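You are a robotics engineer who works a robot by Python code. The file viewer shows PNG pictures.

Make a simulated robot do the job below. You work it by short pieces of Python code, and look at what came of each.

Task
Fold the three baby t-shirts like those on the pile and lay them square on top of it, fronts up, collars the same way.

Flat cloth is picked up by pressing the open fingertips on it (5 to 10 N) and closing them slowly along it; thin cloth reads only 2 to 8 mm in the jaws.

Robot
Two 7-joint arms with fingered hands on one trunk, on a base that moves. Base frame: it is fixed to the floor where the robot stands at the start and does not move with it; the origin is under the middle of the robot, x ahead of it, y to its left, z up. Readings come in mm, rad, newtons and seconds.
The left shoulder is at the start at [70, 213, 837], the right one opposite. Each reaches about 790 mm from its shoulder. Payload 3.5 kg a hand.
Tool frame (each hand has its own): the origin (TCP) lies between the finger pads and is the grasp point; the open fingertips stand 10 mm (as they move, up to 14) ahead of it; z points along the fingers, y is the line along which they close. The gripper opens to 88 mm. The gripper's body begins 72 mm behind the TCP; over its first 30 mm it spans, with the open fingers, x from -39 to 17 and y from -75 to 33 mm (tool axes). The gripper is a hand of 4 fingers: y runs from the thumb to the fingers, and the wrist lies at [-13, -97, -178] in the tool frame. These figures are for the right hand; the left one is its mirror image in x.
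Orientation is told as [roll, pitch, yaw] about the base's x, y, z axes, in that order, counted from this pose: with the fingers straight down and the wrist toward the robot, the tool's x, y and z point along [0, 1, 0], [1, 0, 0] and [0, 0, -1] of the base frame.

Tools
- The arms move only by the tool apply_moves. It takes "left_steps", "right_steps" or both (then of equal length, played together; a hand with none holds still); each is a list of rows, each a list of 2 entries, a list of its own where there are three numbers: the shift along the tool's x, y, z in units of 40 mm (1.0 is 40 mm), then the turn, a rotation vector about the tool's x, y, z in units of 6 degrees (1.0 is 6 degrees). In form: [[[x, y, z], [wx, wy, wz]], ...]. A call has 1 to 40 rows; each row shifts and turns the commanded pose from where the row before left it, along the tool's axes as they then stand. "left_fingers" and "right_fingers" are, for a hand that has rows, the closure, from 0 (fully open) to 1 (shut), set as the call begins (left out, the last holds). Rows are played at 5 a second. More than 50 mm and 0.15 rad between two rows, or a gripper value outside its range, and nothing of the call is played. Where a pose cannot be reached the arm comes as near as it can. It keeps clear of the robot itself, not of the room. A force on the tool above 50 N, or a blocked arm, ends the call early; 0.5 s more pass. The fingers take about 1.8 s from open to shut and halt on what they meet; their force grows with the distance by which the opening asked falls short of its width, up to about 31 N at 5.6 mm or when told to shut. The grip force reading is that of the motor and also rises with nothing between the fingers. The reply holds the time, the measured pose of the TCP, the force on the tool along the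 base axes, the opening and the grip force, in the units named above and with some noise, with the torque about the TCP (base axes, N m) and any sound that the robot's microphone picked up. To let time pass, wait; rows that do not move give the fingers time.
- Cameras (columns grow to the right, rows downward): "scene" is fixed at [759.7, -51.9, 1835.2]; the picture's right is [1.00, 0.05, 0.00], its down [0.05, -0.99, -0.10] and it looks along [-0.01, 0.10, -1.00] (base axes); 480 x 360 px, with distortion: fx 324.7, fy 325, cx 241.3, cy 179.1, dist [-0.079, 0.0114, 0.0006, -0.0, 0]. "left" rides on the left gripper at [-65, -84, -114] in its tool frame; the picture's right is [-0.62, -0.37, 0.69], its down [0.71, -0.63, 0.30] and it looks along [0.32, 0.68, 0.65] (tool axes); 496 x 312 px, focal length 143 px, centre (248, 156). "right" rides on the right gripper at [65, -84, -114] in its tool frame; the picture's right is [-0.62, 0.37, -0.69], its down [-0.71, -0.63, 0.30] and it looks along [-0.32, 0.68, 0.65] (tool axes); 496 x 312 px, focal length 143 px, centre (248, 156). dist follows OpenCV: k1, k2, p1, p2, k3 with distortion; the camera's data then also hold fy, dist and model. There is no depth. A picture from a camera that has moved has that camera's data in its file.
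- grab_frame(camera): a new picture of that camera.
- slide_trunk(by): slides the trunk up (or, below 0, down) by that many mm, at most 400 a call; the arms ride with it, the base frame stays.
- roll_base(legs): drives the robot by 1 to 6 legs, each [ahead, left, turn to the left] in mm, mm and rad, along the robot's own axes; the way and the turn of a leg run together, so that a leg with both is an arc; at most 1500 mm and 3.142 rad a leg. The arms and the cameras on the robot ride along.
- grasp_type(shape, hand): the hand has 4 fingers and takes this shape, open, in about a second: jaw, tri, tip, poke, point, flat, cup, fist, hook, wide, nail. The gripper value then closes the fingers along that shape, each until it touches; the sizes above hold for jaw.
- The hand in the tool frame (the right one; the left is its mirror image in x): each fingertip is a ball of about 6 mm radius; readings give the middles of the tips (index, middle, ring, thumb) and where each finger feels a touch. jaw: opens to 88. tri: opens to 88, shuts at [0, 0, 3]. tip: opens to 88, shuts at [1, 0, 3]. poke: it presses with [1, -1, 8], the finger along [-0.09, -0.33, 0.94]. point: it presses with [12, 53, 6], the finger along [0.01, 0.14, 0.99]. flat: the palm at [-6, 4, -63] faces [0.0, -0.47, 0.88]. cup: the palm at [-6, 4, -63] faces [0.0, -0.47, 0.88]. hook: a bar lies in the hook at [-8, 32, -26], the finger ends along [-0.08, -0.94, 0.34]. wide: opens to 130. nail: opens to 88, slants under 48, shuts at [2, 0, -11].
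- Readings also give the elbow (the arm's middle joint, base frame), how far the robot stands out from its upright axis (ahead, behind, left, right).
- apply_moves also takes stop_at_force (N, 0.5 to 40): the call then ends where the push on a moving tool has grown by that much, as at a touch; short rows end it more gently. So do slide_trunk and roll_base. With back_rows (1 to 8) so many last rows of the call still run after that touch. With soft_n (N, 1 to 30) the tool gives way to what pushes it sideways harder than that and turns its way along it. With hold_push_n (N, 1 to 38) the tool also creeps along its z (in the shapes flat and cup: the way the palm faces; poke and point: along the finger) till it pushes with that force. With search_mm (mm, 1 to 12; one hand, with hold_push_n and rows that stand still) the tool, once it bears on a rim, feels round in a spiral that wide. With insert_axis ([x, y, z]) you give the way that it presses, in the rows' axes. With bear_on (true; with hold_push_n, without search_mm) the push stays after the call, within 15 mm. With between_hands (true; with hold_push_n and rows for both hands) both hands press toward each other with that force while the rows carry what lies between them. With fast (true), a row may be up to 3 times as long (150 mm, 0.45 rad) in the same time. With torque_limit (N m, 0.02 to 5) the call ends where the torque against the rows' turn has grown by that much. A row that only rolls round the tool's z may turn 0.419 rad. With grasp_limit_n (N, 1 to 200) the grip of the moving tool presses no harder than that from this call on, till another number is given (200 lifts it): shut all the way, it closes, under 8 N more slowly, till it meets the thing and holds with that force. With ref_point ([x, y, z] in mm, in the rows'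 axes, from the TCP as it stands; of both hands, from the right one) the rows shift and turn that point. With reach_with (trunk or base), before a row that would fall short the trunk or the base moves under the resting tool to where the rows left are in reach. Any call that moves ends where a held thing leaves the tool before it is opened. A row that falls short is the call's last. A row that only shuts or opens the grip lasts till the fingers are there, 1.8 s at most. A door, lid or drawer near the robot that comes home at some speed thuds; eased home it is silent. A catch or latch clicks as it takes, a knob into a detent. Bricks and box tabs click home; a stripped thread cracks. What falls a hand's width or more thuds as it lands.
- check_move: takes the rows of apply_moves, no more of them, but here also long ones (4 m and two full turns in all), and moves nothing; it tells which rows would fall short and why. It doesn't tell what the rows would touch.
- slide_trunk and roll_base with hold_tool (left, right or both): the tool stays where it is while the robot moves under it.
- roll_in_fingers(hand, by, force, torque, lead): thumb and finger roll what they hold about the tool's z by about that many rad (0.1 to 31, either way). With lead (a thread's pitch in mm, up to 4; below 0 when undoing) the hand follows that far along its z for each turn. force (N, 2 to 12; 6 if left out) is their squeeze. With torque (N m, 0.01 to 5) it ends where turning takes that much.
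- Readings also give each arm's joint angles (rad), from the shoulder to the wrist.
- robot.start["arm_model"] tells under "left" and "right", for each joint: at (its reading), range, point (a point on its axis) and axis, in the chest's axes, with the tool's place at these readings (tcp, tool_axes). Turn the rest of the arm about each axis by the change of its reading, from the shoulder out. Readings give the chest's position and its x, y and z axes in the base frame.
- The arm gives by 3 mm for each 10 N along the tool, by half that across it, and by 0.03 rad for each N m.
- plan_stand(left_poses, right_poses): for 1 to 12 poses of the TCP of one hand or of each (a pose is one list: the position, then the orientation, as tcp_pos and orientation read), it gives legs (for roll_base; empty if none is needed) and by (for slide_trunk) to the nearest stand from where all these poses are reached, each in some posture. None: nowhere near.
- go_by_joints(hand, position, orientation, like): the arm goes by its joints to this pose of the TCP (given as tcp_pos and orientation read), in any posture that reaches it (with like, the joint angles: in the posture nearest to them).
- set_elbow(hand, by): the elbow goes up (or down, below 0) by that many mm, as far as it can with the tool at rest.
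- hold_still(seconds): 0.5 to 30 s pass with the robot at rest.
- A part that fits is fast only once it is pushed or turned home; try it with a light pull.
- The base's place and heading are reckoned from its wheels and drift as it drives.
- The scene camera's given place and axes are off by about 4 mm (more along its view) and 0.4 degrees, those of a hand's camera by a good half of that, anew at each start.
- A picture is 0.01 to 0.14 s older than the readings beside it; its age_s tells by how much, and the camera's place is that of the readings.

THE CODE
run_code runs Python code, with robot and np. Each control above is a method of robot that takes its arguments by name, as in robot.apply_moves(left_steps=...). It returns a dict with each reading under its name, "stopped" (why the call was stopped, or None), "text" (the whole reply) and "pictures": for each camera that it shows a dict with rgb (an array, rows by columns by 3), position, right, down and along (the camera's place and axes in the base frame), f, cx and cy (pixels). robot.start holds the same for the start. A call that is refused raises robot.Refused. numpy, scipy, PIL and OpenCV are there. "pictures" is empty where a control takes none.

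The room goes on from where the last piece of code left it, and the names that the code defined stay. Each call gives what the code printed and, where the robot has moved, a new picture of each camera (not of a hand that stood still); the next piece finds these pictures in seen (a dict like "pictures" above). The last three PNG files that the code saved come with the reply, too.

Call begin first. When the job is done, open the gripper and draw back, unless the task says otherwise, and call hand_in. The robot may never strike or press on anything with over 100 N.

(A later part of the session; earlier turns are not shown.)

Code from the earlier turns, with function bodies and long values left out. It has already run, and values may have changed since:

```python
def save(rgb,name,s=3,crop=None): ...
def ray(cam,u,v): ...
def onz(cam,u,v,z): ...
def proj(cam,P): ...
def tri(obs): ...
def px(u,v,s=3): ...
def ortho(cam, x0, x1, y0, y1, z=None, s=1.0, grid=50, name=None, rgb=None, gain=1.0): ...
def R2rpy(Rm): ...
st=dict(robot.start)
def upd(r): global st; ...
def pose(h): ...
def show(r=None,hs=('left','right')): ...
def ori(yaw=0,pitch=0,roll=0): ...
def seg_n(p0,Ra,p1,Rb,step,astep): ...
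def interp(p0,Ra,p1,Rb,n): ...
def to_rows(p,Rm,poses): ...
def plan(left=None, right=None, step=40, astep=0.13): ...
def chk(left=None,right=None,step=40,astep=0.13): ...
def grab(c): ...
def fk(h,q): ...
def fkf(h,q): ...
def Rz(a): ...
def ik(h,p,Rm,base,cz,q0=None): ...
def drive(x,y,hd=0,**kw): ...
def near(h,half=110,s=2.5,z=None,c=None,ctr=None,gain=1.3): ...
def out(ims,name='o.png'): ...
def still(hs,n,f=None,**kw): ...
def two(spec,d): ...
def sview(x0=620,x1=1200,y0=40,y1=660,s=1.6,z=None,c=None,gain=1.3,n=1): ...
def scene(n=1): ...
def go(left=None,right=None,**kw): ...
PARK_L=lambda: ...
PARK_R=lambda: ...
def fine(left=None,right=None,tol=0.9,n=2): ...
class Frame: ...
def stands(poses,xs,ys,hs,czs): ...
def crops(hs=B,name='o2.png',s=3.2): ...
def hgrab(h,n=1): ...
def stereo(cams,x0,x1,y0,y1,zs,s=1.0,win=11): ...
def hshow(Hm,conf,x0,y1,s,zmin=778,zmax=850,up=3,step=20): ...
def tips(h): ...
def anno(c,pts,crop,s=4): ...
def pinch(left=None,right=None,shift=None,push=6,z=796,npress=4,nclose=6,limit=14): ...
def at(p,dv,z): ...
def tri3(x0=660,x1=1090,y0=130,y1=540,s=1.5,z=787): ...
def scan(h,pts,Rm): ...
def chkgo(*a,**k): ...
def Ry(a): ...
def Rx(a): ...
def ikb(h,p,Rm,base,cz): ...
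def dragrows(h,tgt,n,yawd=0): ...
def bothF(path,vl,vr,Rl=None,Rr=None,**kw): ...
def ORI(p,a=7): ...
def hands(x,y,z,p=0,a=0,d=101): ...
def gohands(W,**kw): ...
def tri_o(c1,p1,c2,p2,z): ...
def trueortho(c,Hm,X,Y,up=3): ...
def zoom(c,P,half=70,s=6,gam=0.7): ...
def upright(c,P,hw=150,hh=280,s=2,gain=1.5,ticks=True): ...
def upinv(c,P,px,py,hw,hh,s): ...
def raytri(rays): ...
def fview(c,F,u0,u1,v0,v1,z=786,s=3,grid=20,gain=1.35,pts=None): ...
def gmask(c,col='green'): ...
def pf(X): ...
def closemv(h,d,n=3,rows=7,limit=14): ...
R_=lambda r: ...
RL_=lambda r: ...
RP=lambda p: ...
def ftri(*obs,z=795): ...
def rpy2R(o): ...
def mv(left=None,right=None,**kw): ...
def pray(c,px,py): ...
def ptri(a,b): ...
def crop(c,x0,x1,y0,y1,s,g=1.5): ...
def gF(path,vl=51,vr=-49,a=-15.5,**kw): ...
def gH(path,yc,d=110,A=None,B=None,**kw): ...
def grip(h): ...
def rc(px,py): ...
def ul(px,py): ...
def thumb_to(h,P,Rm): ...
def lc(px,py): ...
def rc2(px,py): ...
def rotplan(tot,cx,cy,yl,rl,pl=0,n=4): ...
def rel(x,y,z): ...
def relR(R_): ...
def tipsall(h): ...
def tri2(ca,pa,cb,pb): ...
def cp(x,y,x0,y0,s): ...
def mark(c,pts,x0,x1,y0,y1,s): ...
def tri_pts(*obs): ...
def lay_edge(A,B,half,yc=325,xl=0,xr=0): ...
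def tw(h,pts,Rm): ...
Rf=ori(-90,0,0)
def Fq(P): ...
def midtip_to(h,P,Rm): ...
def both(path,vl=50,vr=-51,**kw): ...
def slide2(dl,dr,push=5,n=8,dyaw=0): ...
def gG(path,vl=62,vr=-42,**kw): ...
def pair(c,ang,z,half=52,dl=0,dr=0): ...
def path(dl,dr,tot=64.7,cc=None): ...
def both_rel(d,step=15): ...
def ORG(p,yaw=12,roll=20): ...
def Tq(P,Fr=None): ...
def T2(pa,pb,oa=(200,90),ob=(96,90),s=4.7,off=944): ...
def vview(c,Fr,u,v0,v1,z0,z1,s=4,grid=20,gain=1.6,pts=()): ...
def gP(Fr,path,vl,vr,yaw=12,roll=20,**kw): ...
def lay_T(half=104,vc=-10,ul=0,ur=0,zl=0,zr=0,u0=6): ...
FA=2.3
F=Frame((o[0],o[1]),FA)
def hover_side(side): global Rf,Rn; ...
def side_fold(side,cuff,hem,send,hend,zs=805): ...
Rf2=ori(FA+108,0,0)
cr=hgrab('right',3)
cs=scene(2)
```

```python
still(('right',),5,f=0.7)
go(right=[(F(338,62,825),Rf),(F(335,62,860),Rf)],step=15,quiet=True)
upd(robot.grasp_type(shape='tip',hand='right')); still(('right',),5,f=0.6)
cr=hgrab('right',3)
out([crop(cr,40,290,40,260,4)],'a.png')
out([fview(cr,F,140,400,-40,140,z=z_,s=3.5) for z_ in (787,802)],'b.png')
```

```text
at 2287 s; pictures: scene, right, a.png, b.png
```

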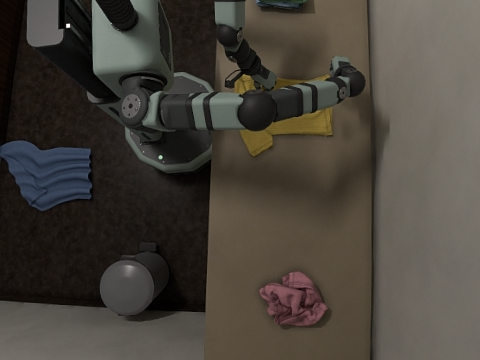

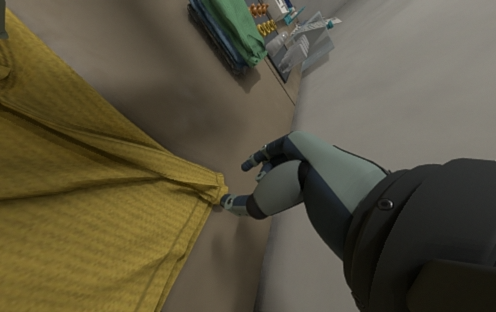

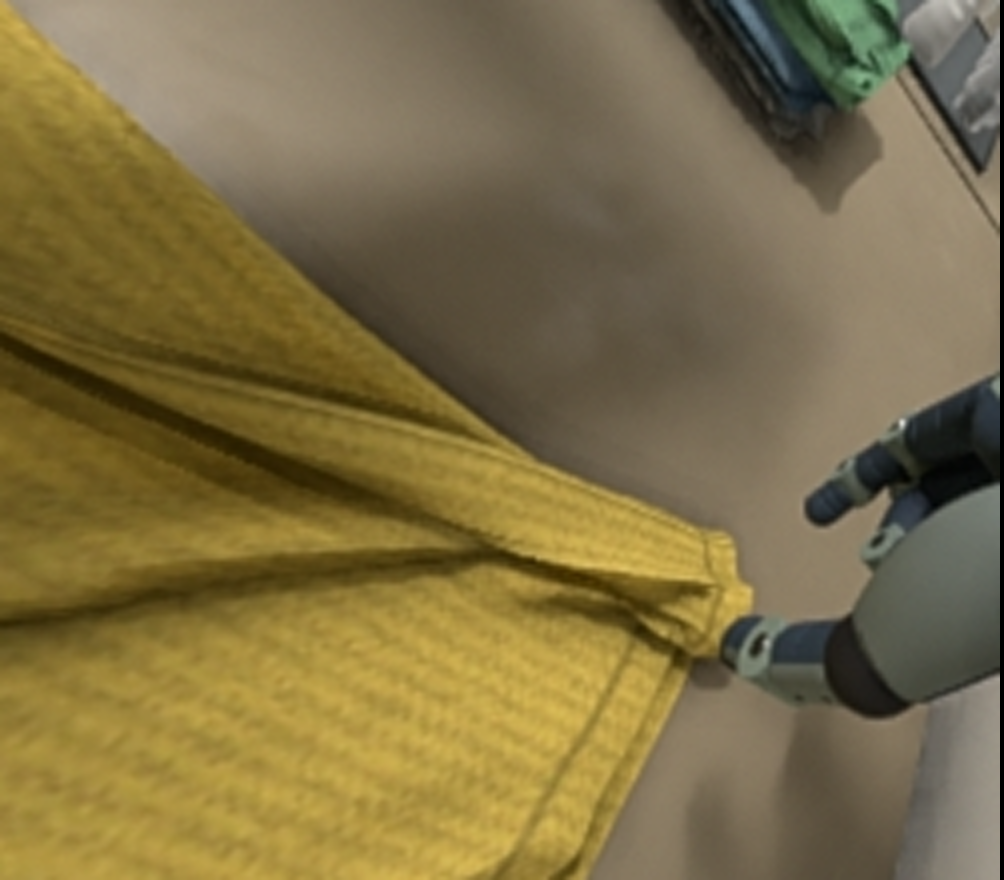

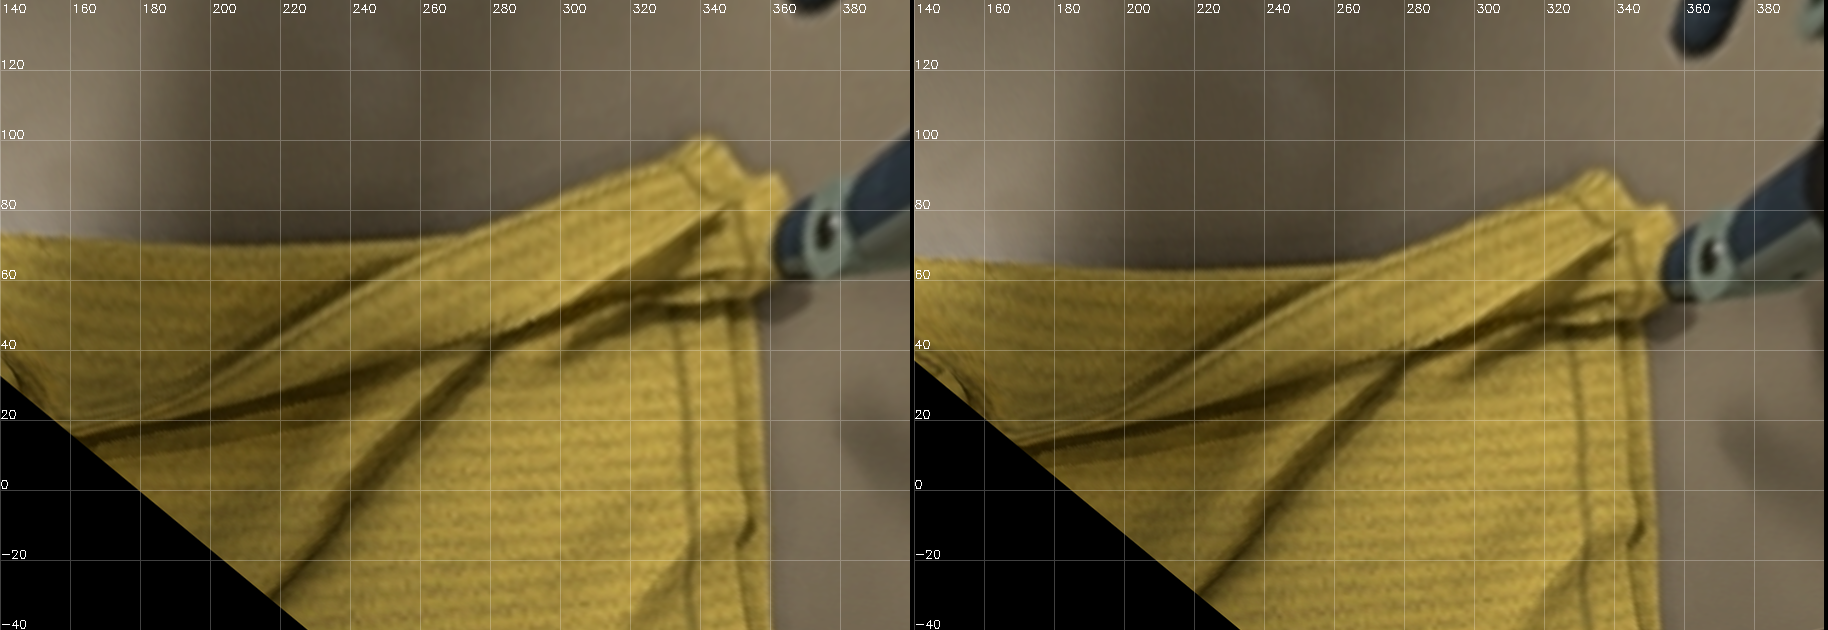

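```python
Rp=ori(FA+88,-18,0)
go(right=tw('right',[F(325,112,840),F(325,112,795)],Rp),step=20,quiet=True)
c0_=hgrab('right',2)
go(right=tw('right',[F(327,88,797),F(332,68,801)],Rp),step=8,quiet=True)
c1=hgrab('right',2)
go(right=tw('right',[F(337,45,801),F(341,18,799)],Rp),step=8,quiet=True); show(hs=('right',))
c2=hgrab('right',2)
go(right=tw('right',[F(341,12,806),F(335,25,860)],Rp),step=15,quiet=True)
c3=hgrab('right',2)
out([crop(c,90,300,90,280,3) for c in (c0_,c1,c2)],'a.png')
out([fview(c3,F,140,400,-60,120,z=788,s=3.5),crop(c3,40,290,80,290,3)],'b.png')
```

```text
t 2293.0 stopped None base [399.1, 386.1, 0.217] chestz 1039.8
  right [1031.3, 407.9, 808.8] [ -0.3 -18.2  90.8] F [-0.5, -0.7, 0.1] w 35.0 g 0.0
at 2294 s; pictures: scene, right, a.png, b.png
```

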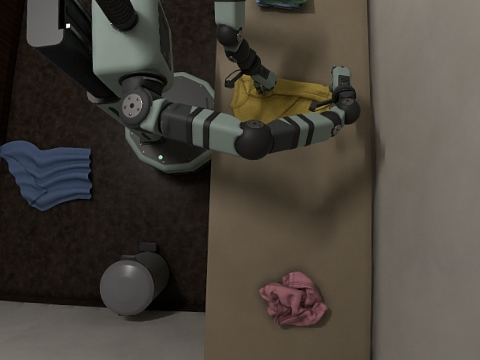

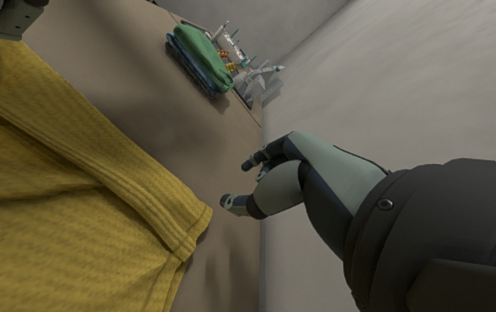

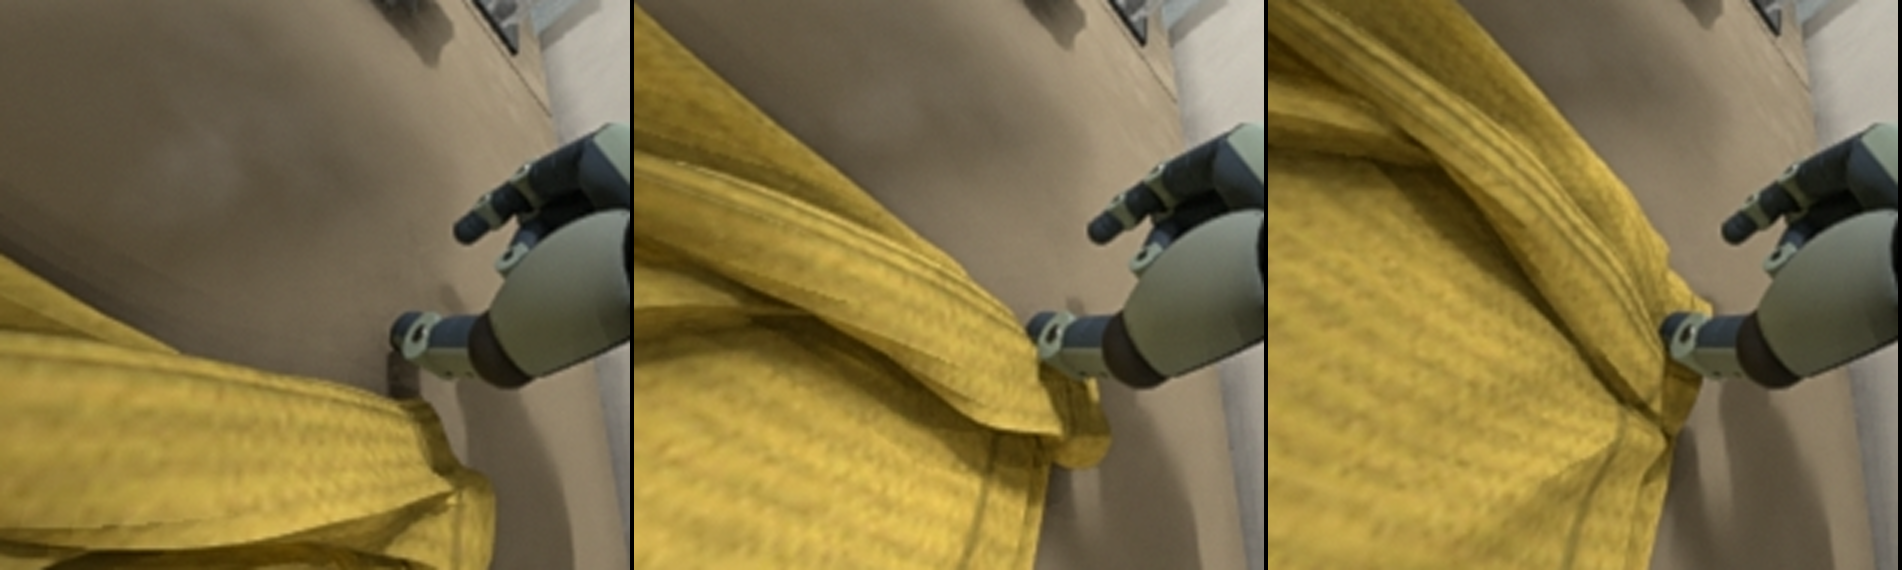

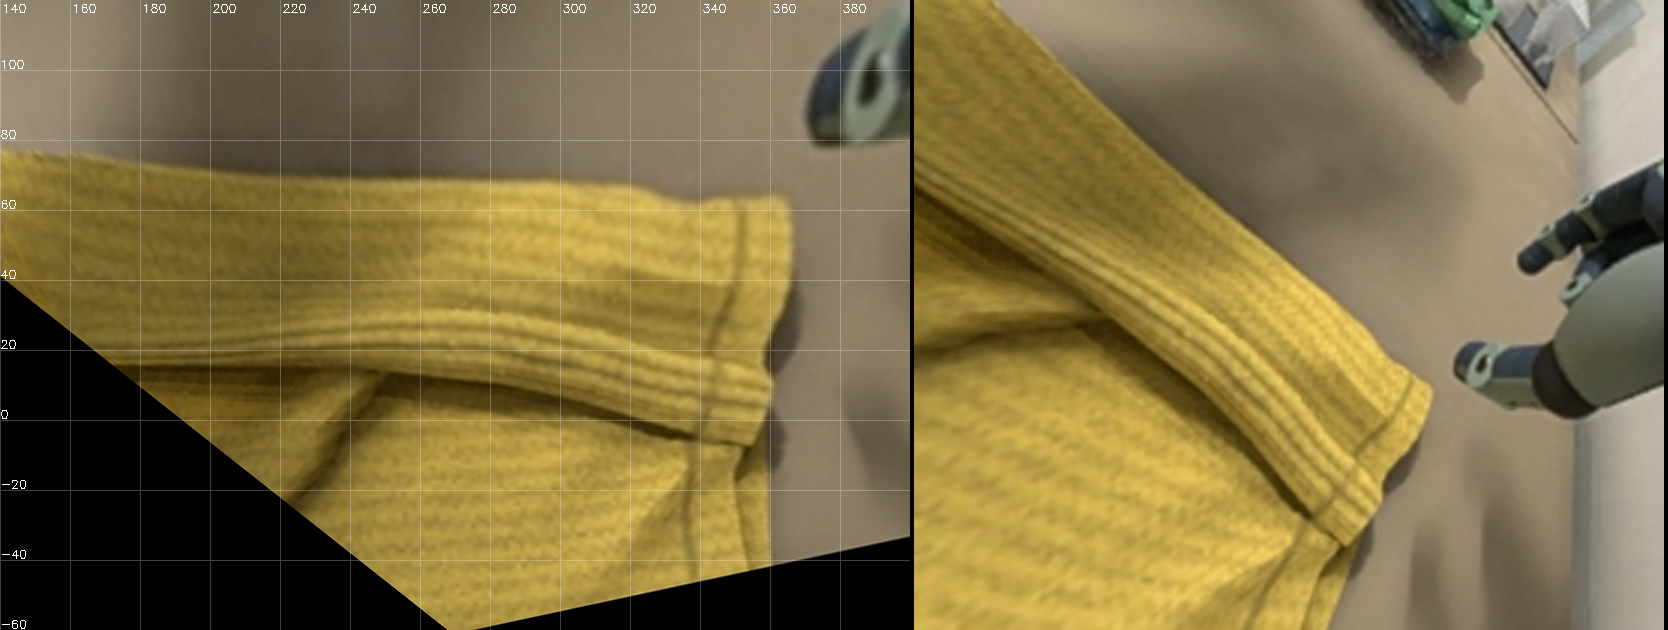

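```python
go(right=tw('right',[F(338,32,820),F(338,32,795.5)],Rp),step=12,quiet=True); still(('right',),2); show(hs=('right',))
go(right=tw('right',[F(338,54,795)],Rp),step=6,quiet=True); show(hs=('right',))
go(right=tw('right',[F(338,54,815),F(335,25,860)],Rp),step=15,quiet=True)
still(('left',),6,f=0.62)
p=pose('left'); go(left=[(p[0]+[0,0,25],p[1]),(F(110,40,870),ori(FA-6,0,-8))],step=15,quiet=True)
c3=hgrab('right',2); cl=hgrab('left',2)
out([fview(cl,F,0,400,-140,120,z=792,s=2.6),fview(c3,F,100,400,-140,120,z=788,s=2.6)],'b.png')
out([crop(cl,220,400,110,290,5)],'a.png')
```

```text
t 2296.6 stopped None base [399.1, 386.1, 0.217] chestz 1039.8
  right [1029.6, 420.0, 804.7] [ -0.1 -18.3  90.2] F [0.6, 0.1, 0.4] w 35.0 g 0.0
t 2297.8 stopped None base [399.1, 386.1, 0.217] chestz 1039.8
  right [1027.6, 443.0, 805.0] [ -0.2 -17.8  90.2] F [0.7, 0.3, 0.0] w 35.0 g 0.0
at 2303 s; pictures: scene, left, b.png, a.png
```

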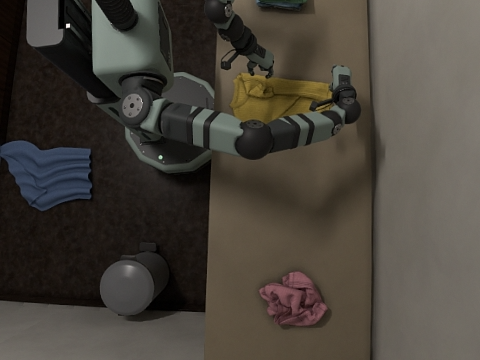

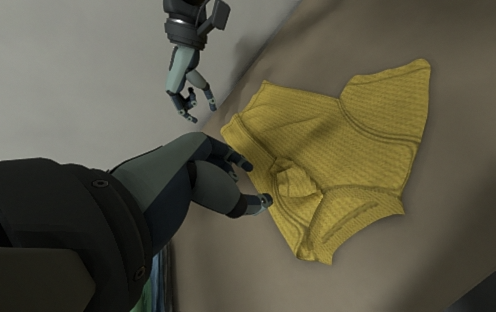

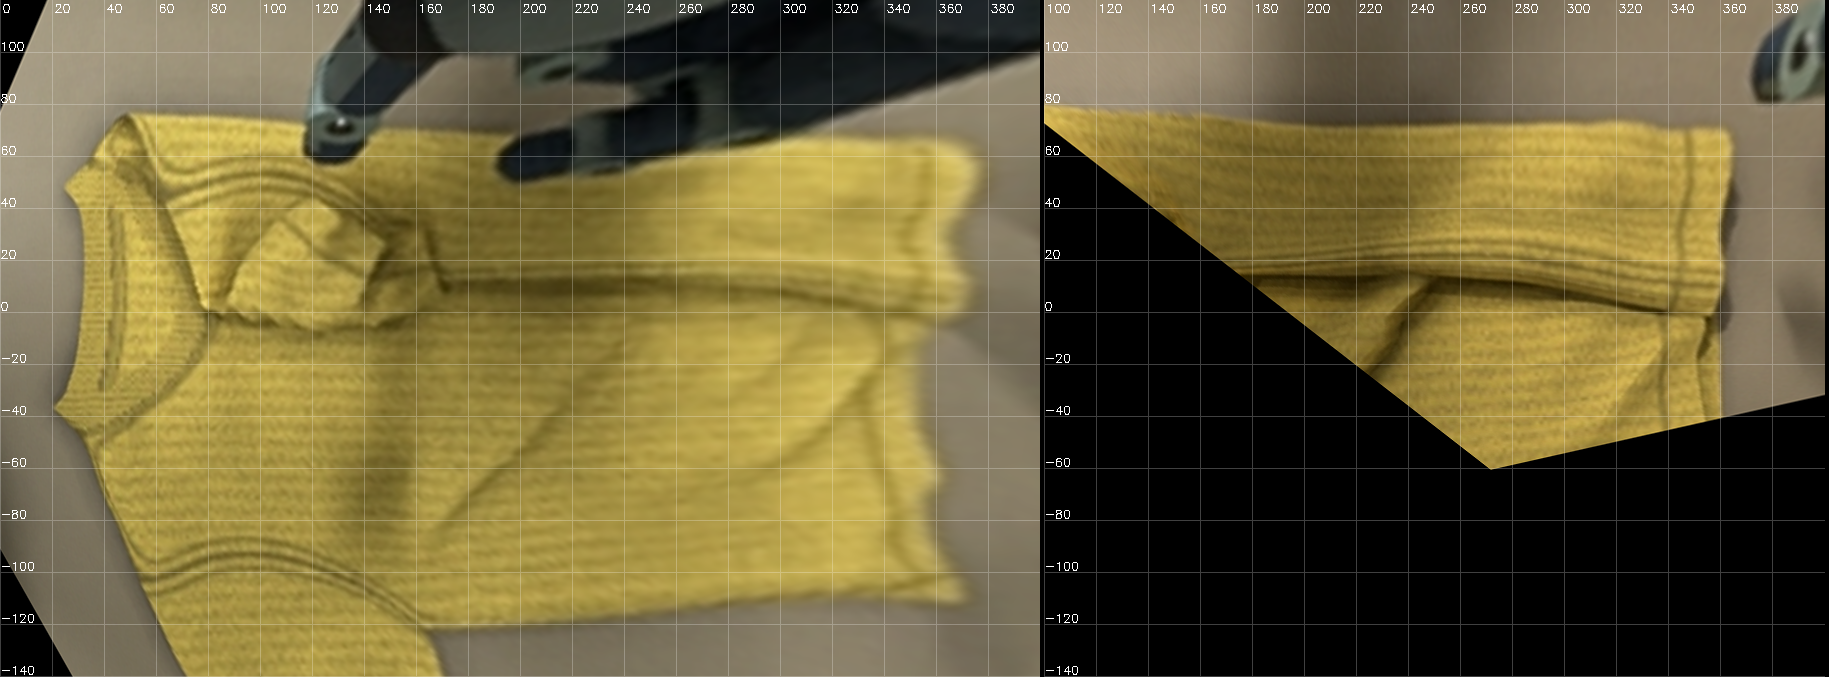

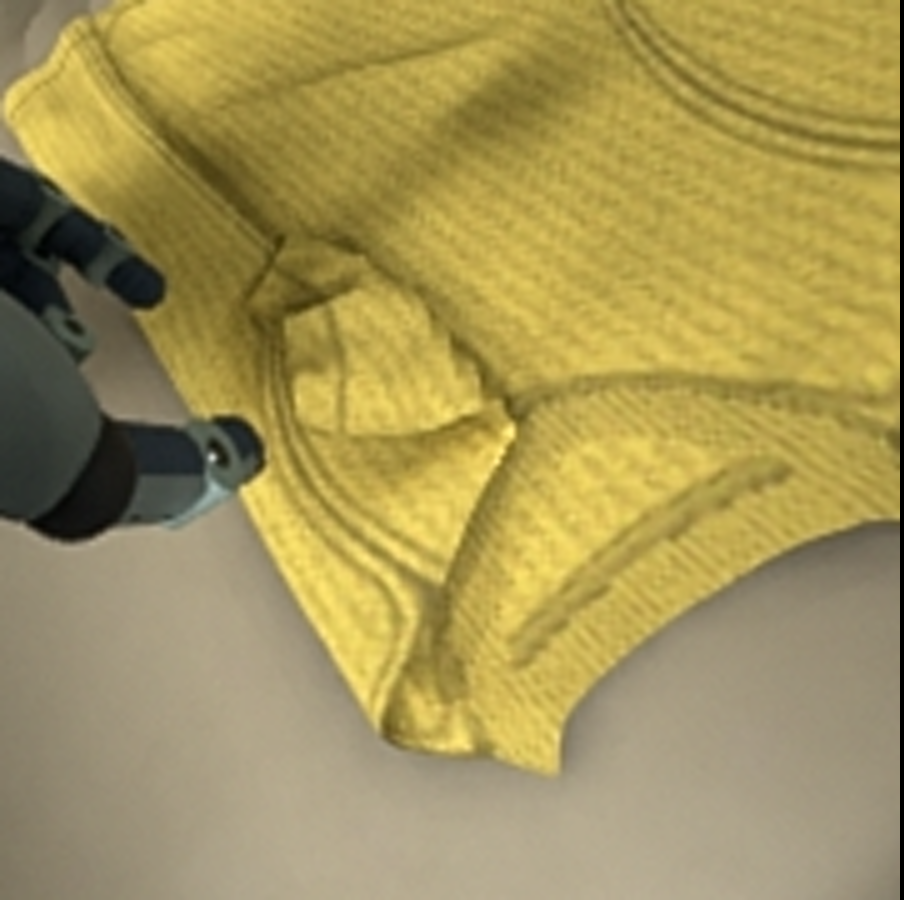

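```python
Rlp=Rz(FA)@Ry(-20)@ori(-5,0,-12)
go(left=tw('left',[F(118,60,840),F(118,58,800)],Rlp),step=15,quiet=True,lf=0.6)
go(left=tw('left',[F(120,25,801),F(124,-10,800),F(128,-38,798)],Rlp),step=10,quiet=True); show(hs=('left',))
go(left=tw('left',[F(128,-42,806),F(100,0,865)],Rlp)[:2],step=20,quiet=True)
go(left=[(F(110,50,870),ori(FA-6,0,-8))],step=20,quiet=True)
c3=hgrab('right',2); cl=hgrab('left',2)
out([fview(cl,F,0,400,-140,120,z=792,s=2.6),crop(cl,220,400,110,290,3.7)],'b.png')
```

```text
t 2307.7 stopped None base [399.1, 386.1, 0.217] chestz 1040.9
  left [843.0, 318.6, 806.7] [-10.1 -19.9  -3.2] F [1.4, 0.6, 0.6] w 36.4 g 0.1
at 2310 s; pictures: scene, left, b.png
```

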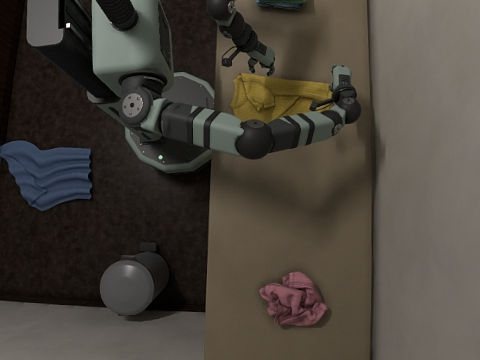

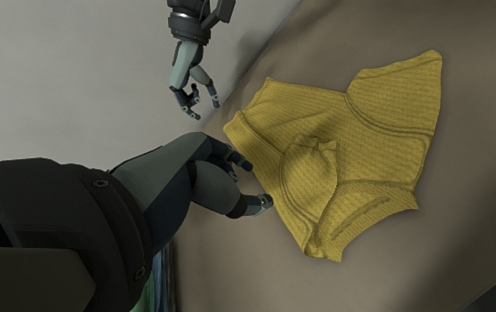

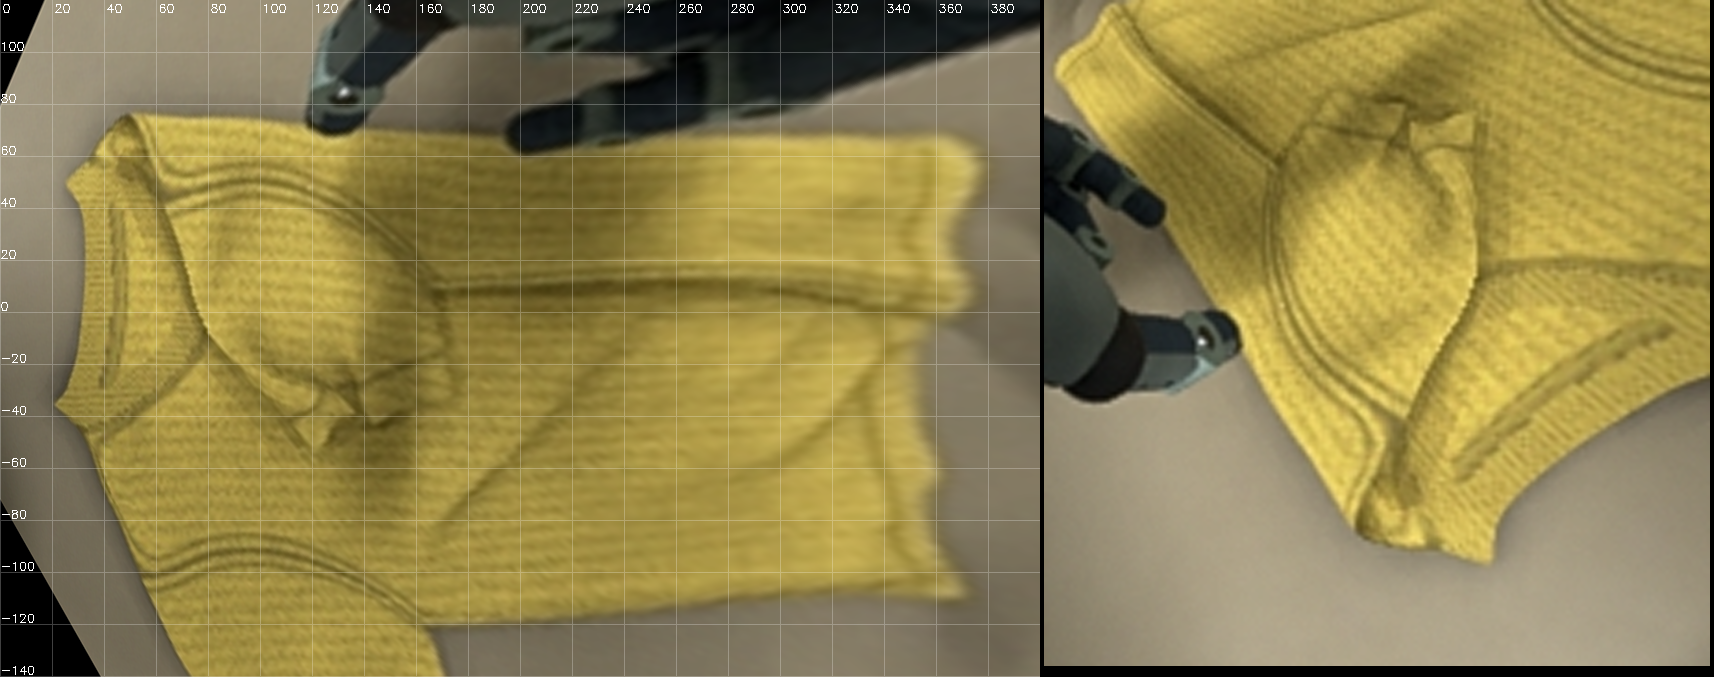

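```python
go(left=[(F(110,90,900),ori(-12,0,-15))],right=[(F(250,-120,900),ori(45,0,5))],step=35,quiet=True)
go(right=[(F(130,-130,900),ori(26,0,10))],step=35,quiet=True)
hover_side('right')
```

```text
base [403.0, 325.2, -0.155] None
t 2319.7 stopped None base [403.0, 325.2, -0.155] chestz 1037.3
  left [1038.1, 263.3, 838.5] [ -0.2   0.  -85.4] F [0.2, 0.2, 0.3] w 23.0 g 0.2
  right [825.6, 182.0, 839.5] [ 6.   0.2 30.3] F [0.4, -0.3, -0.1] w 34.3 g 0.1
at 2320 s; pictures: scene, right, left, a.png
```

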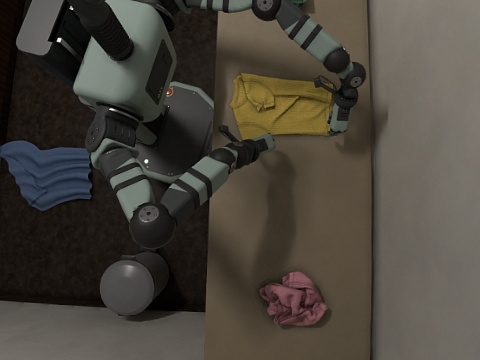

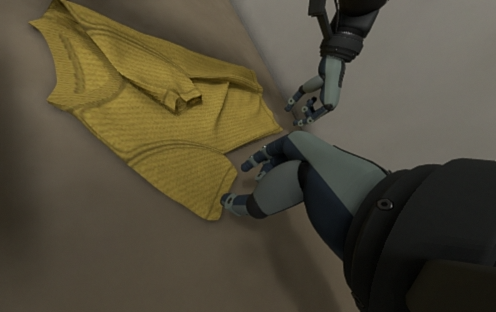

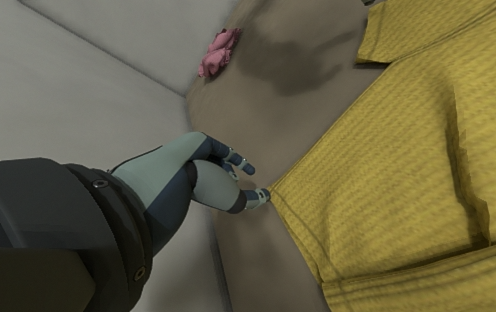

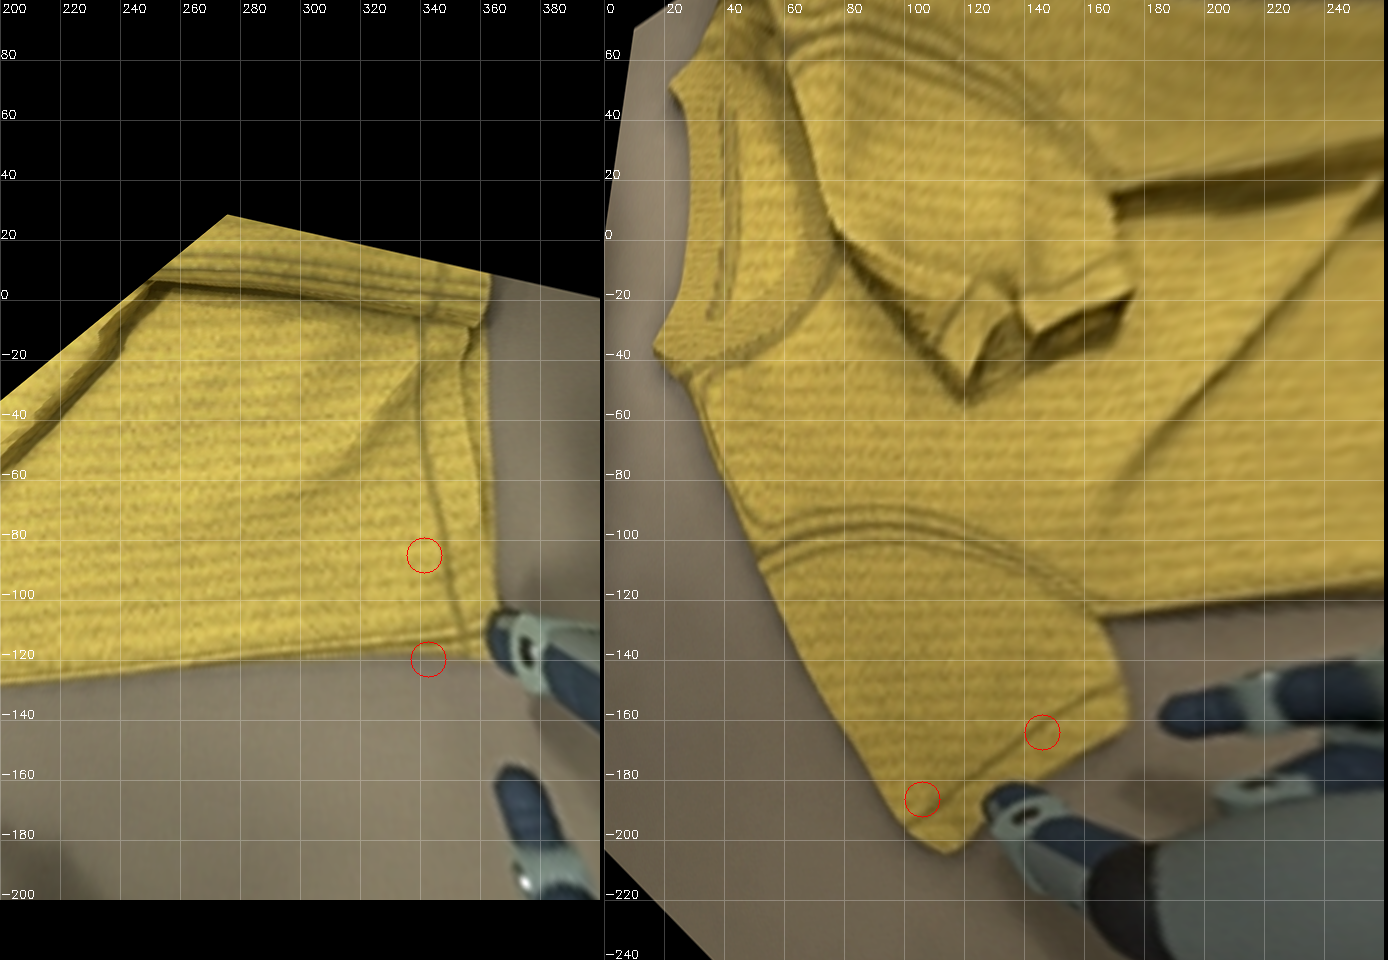

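```python
side_fold('right',(127,-173),(347,-95),17,64,zs=809)
```

```text
t 2322.5 stopped None base [403.0, 325.2, -0.155] chestz 1037.1
  left [1042.0, 271.9, 790.7] [  0.4   0.  -85.5] F [-0.9, 0.4, 6.1] w 20.0 g 0.0
  right [826.5, 185.4, 791.1] [ 5.8 -0.5 30.4] F [-0.9, -0.8, 7.5] w 34.9 g 0.1
t 2324.2 stopped None base [403.0, 325.2, -0.155] chestz 1037.1
  left [1041.7, 271.7, 791.2] [ -0.1  -0.2 -85.7] F [0.6, 0.4, 6.0] w 0.0 g 11.7
  right [827.5, 185.2, 791.6] [ 5.8 -0.6 30.4] F [-1.8, -0.2, 6.2] w 0.2 g 0.1
[[[-2.0, 1.2, 2.5], [0.5, -9.8, 2.7]], [[1.1, 4.9, 3.7], [0.1, -10.3, 2.8]]]
t 2329.7 stopped None base [403.0, 325.2, -0.155] chestz 1039.3
  left [1039.7, 302.1, 801.4] [ -0.2  -0.3 -85.7] F [-0.3, -0.3, 0.1] w 0.0 g 12.0
  right [818.5, 341.0, 809.7] [ 6.4  0.3 14.2] F [0.7, -0.5, 0.6] w 0.2 g 12.3
[[[-2.8, 3.4, 3.5], [0.1, -8.6, 2.9]], [[1.6, 1.7, 2.7], [0.1, -10.3, 2.8]]]
at 2330 s; pictures: scene, right, left, a.png, b.png
```

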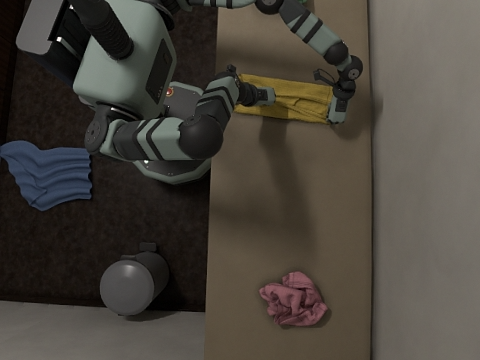

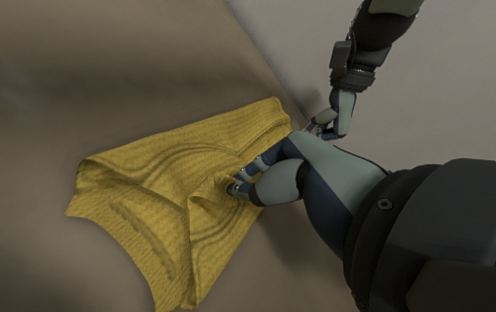

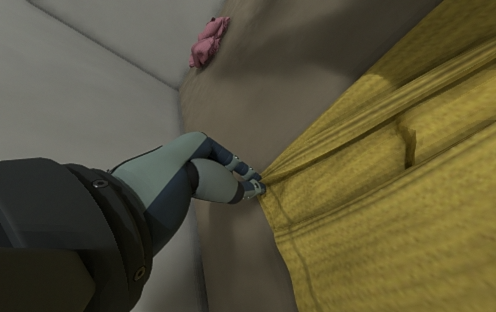

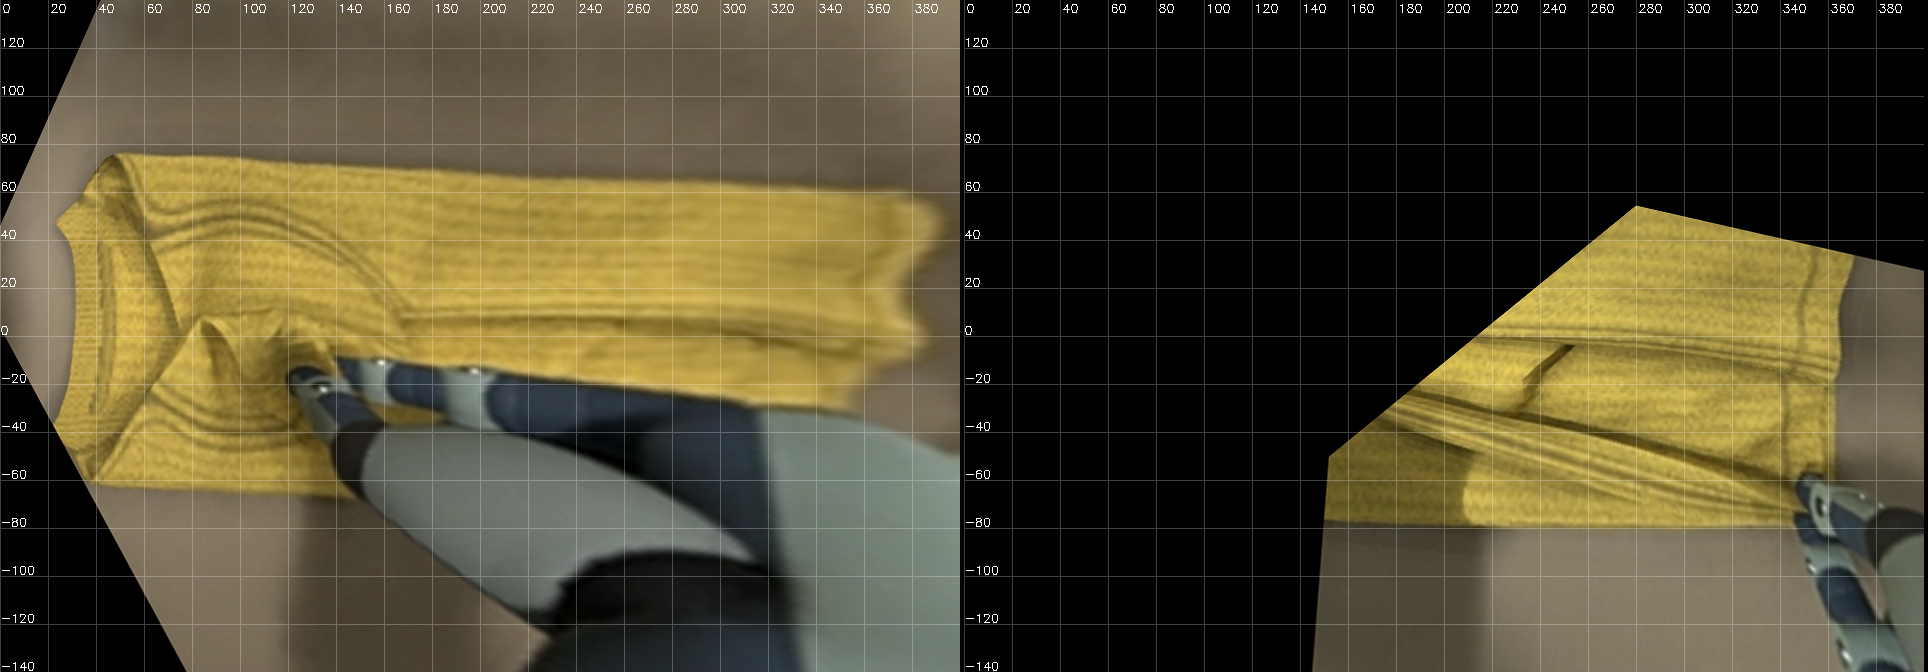

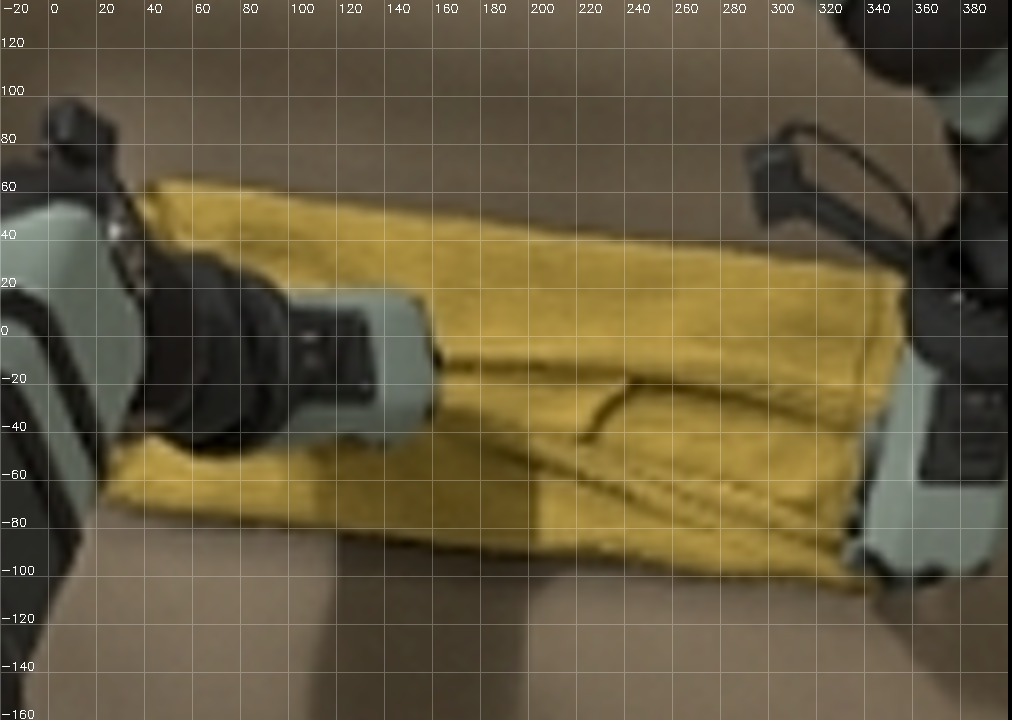

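```python
go(left=[(F(347,-73,803),Rf)],right=[(F(125,-26,812),ori(FA+12,0,6))],step=5,quiet=True)
still(('left','right'),6,f=0.66)
go(left=[(F(347,-73,825),Rf),(F(347,-70,860),Rf)],right=[(F(125,-26,835),ori(FA+12,0,6)),(F(120,-40,875),ori(FA+10,0,6))],step=15,quiet=True)
cl=hgrab('left',2); cr=hgrab('right',2)
out([fview(cl,F,100,400,-160,100,z=787,s=2.6),fview(cr,F,0,400,-160,100,z=790,s=2.6)],'a.png')
out([crop(cl,230,496,60,312,3.5),crop(cr,40,310,80,312,3.5)],'b.png')
```

```text
at 2334 s; pictures: scene, right, left, a.png, b.png
```

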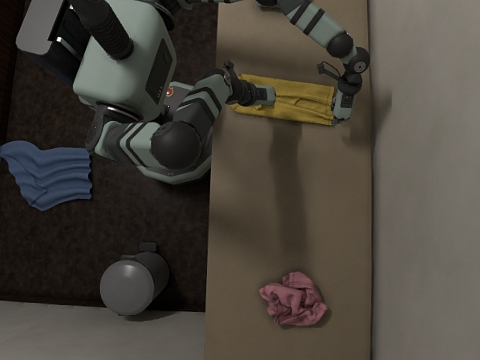

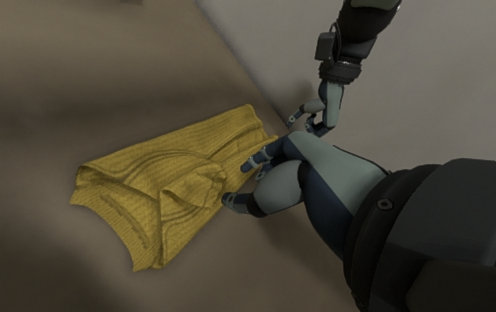

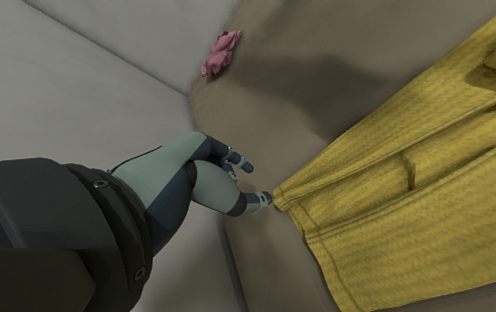

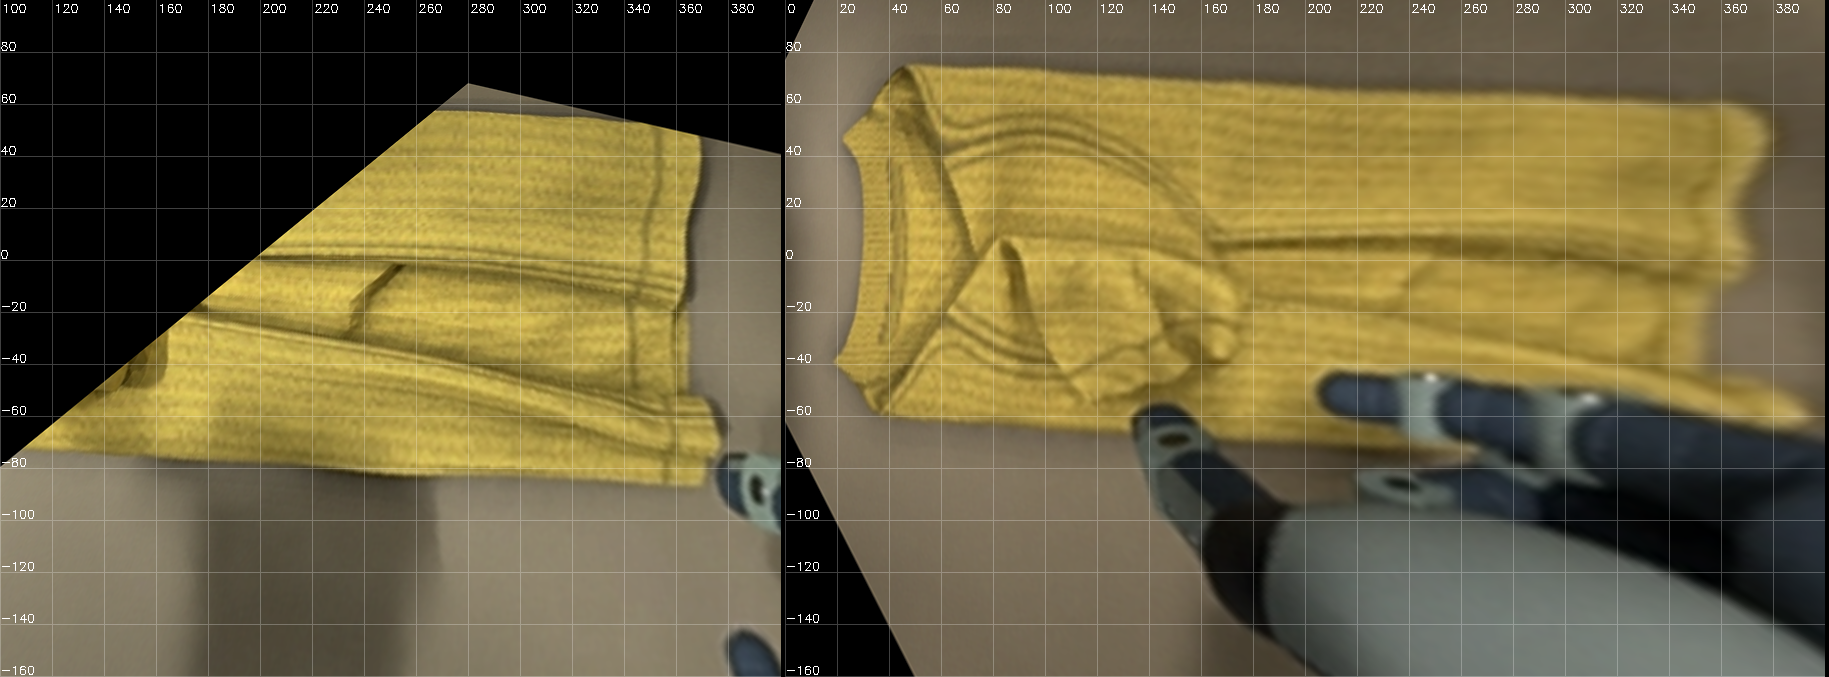

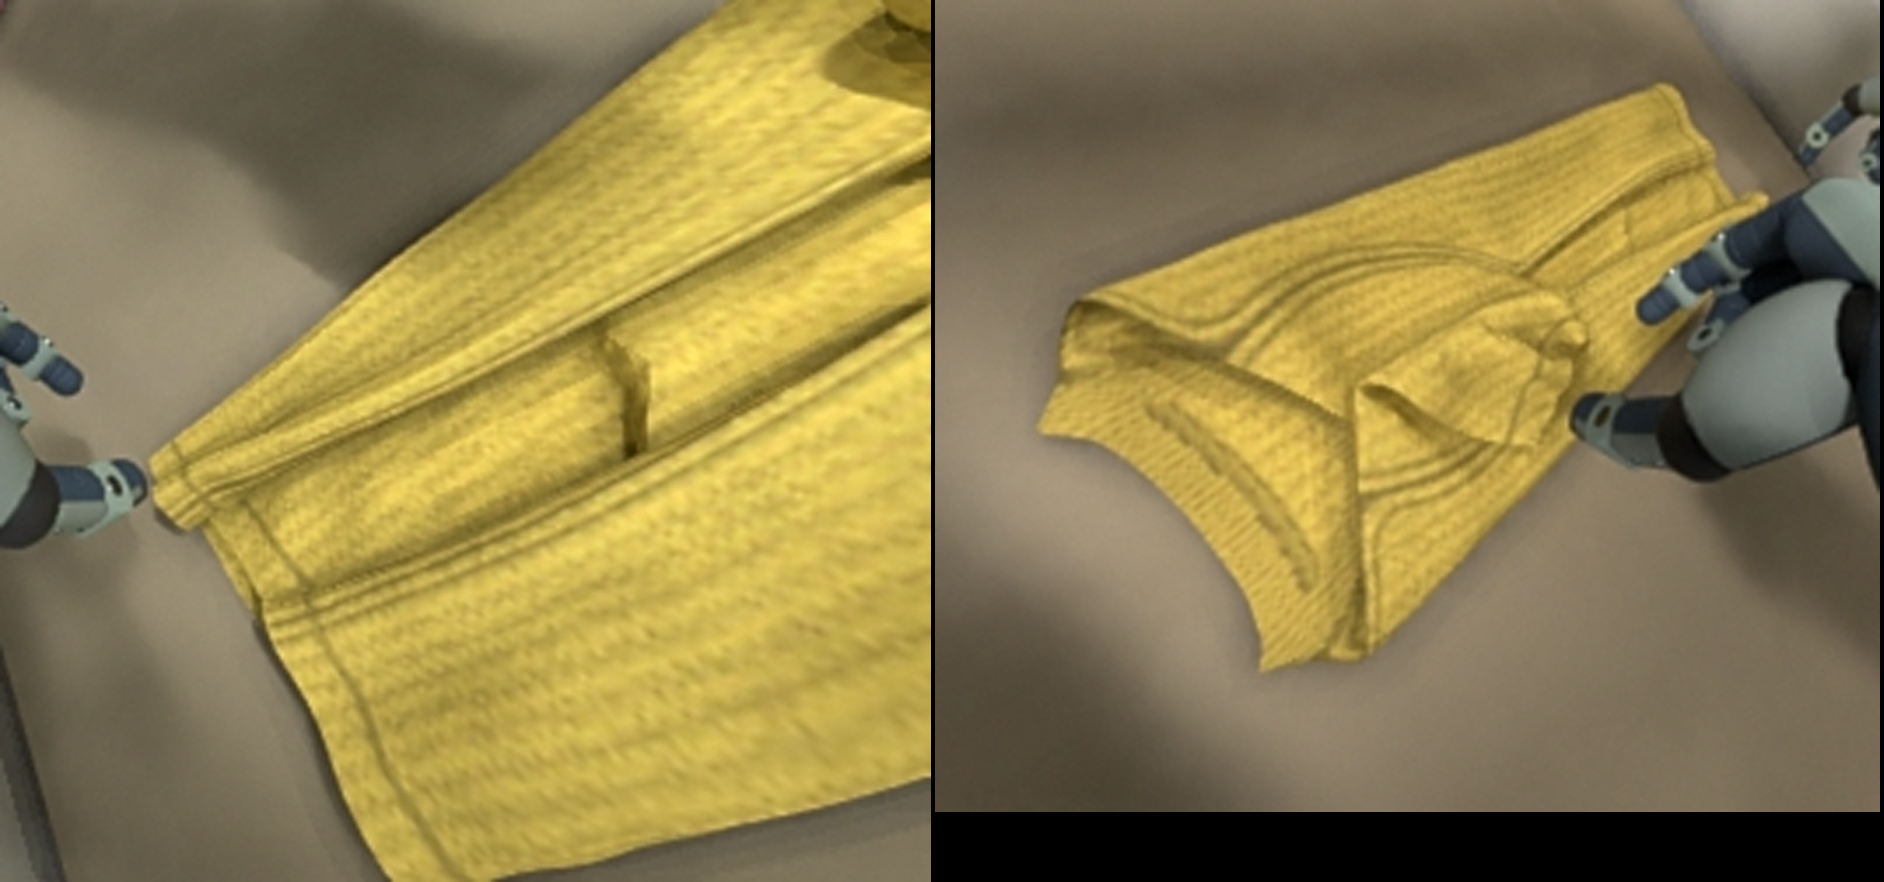

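```python
Rrp=Rz(FA)@Ry(-20)@ori(5,0,12); Rq=ori(FA-88,-18,0)
go(left=tw('left',[F(353,-92,835),F(353,-88,802)],Rq),right=tw('right',[F(122,-72,840),F(122,-70,806)],Rrp),step=15,quiet=True,lf=0.6,rf=0.6); still(('left','right'),2)
print(Fq(tips('left')[1]),Fq(tips('right')[1]))
go(left=tw('left',[F(353,-72,801),F(353,-58,801),F(353,-42,800)],Rq),right=tw('right',[F(122,-30,810),F(124,8,811),F(126,42,809)],Rrp),step=10,quiet=True); show()
c2=hgrab('right',2); d2=hgrab('left',2)
go(left=tw('left',[F(353,-40,808),F(349,-50,860)],Rq),right=tw('right',[F(126,46,817),F(90,-20,875)],Rrp),step=20,quiet=True)
c3=hgrab('right',2); d3=hgrab('left',2)
out([crop(c2,86,296,90,280,3),crop(d2,200,410,90,280,3),crop(d3,200,410,90,280,3)],'b.png')
out([fview(d3,F,100,400,-160,100,z=787,s=2.6),fview(c3,F,0,400,-160,100,z=790,s=2.6)],'c.png')
```

```text
[354.4 -85.9 802.7] [118.2 -69.3 804.2]
t 2339.7 stopped None base [403.0, 325.2, -0.155] chestz 1039.5
  left [1048.3, 304.5, 809.3] [  0.1 -18.3 -86. ] F [0.0, -0.3, -0.3] w 34.2 g 0.1
  right [837.8, 401.4, 819.9] [ 10.4 -19.9   7.7] F [-0.5, 0.1, -0.1] w 33.9 g 0.0
at 2341 s; pictures: scene, right, left, b.png, c.png
```

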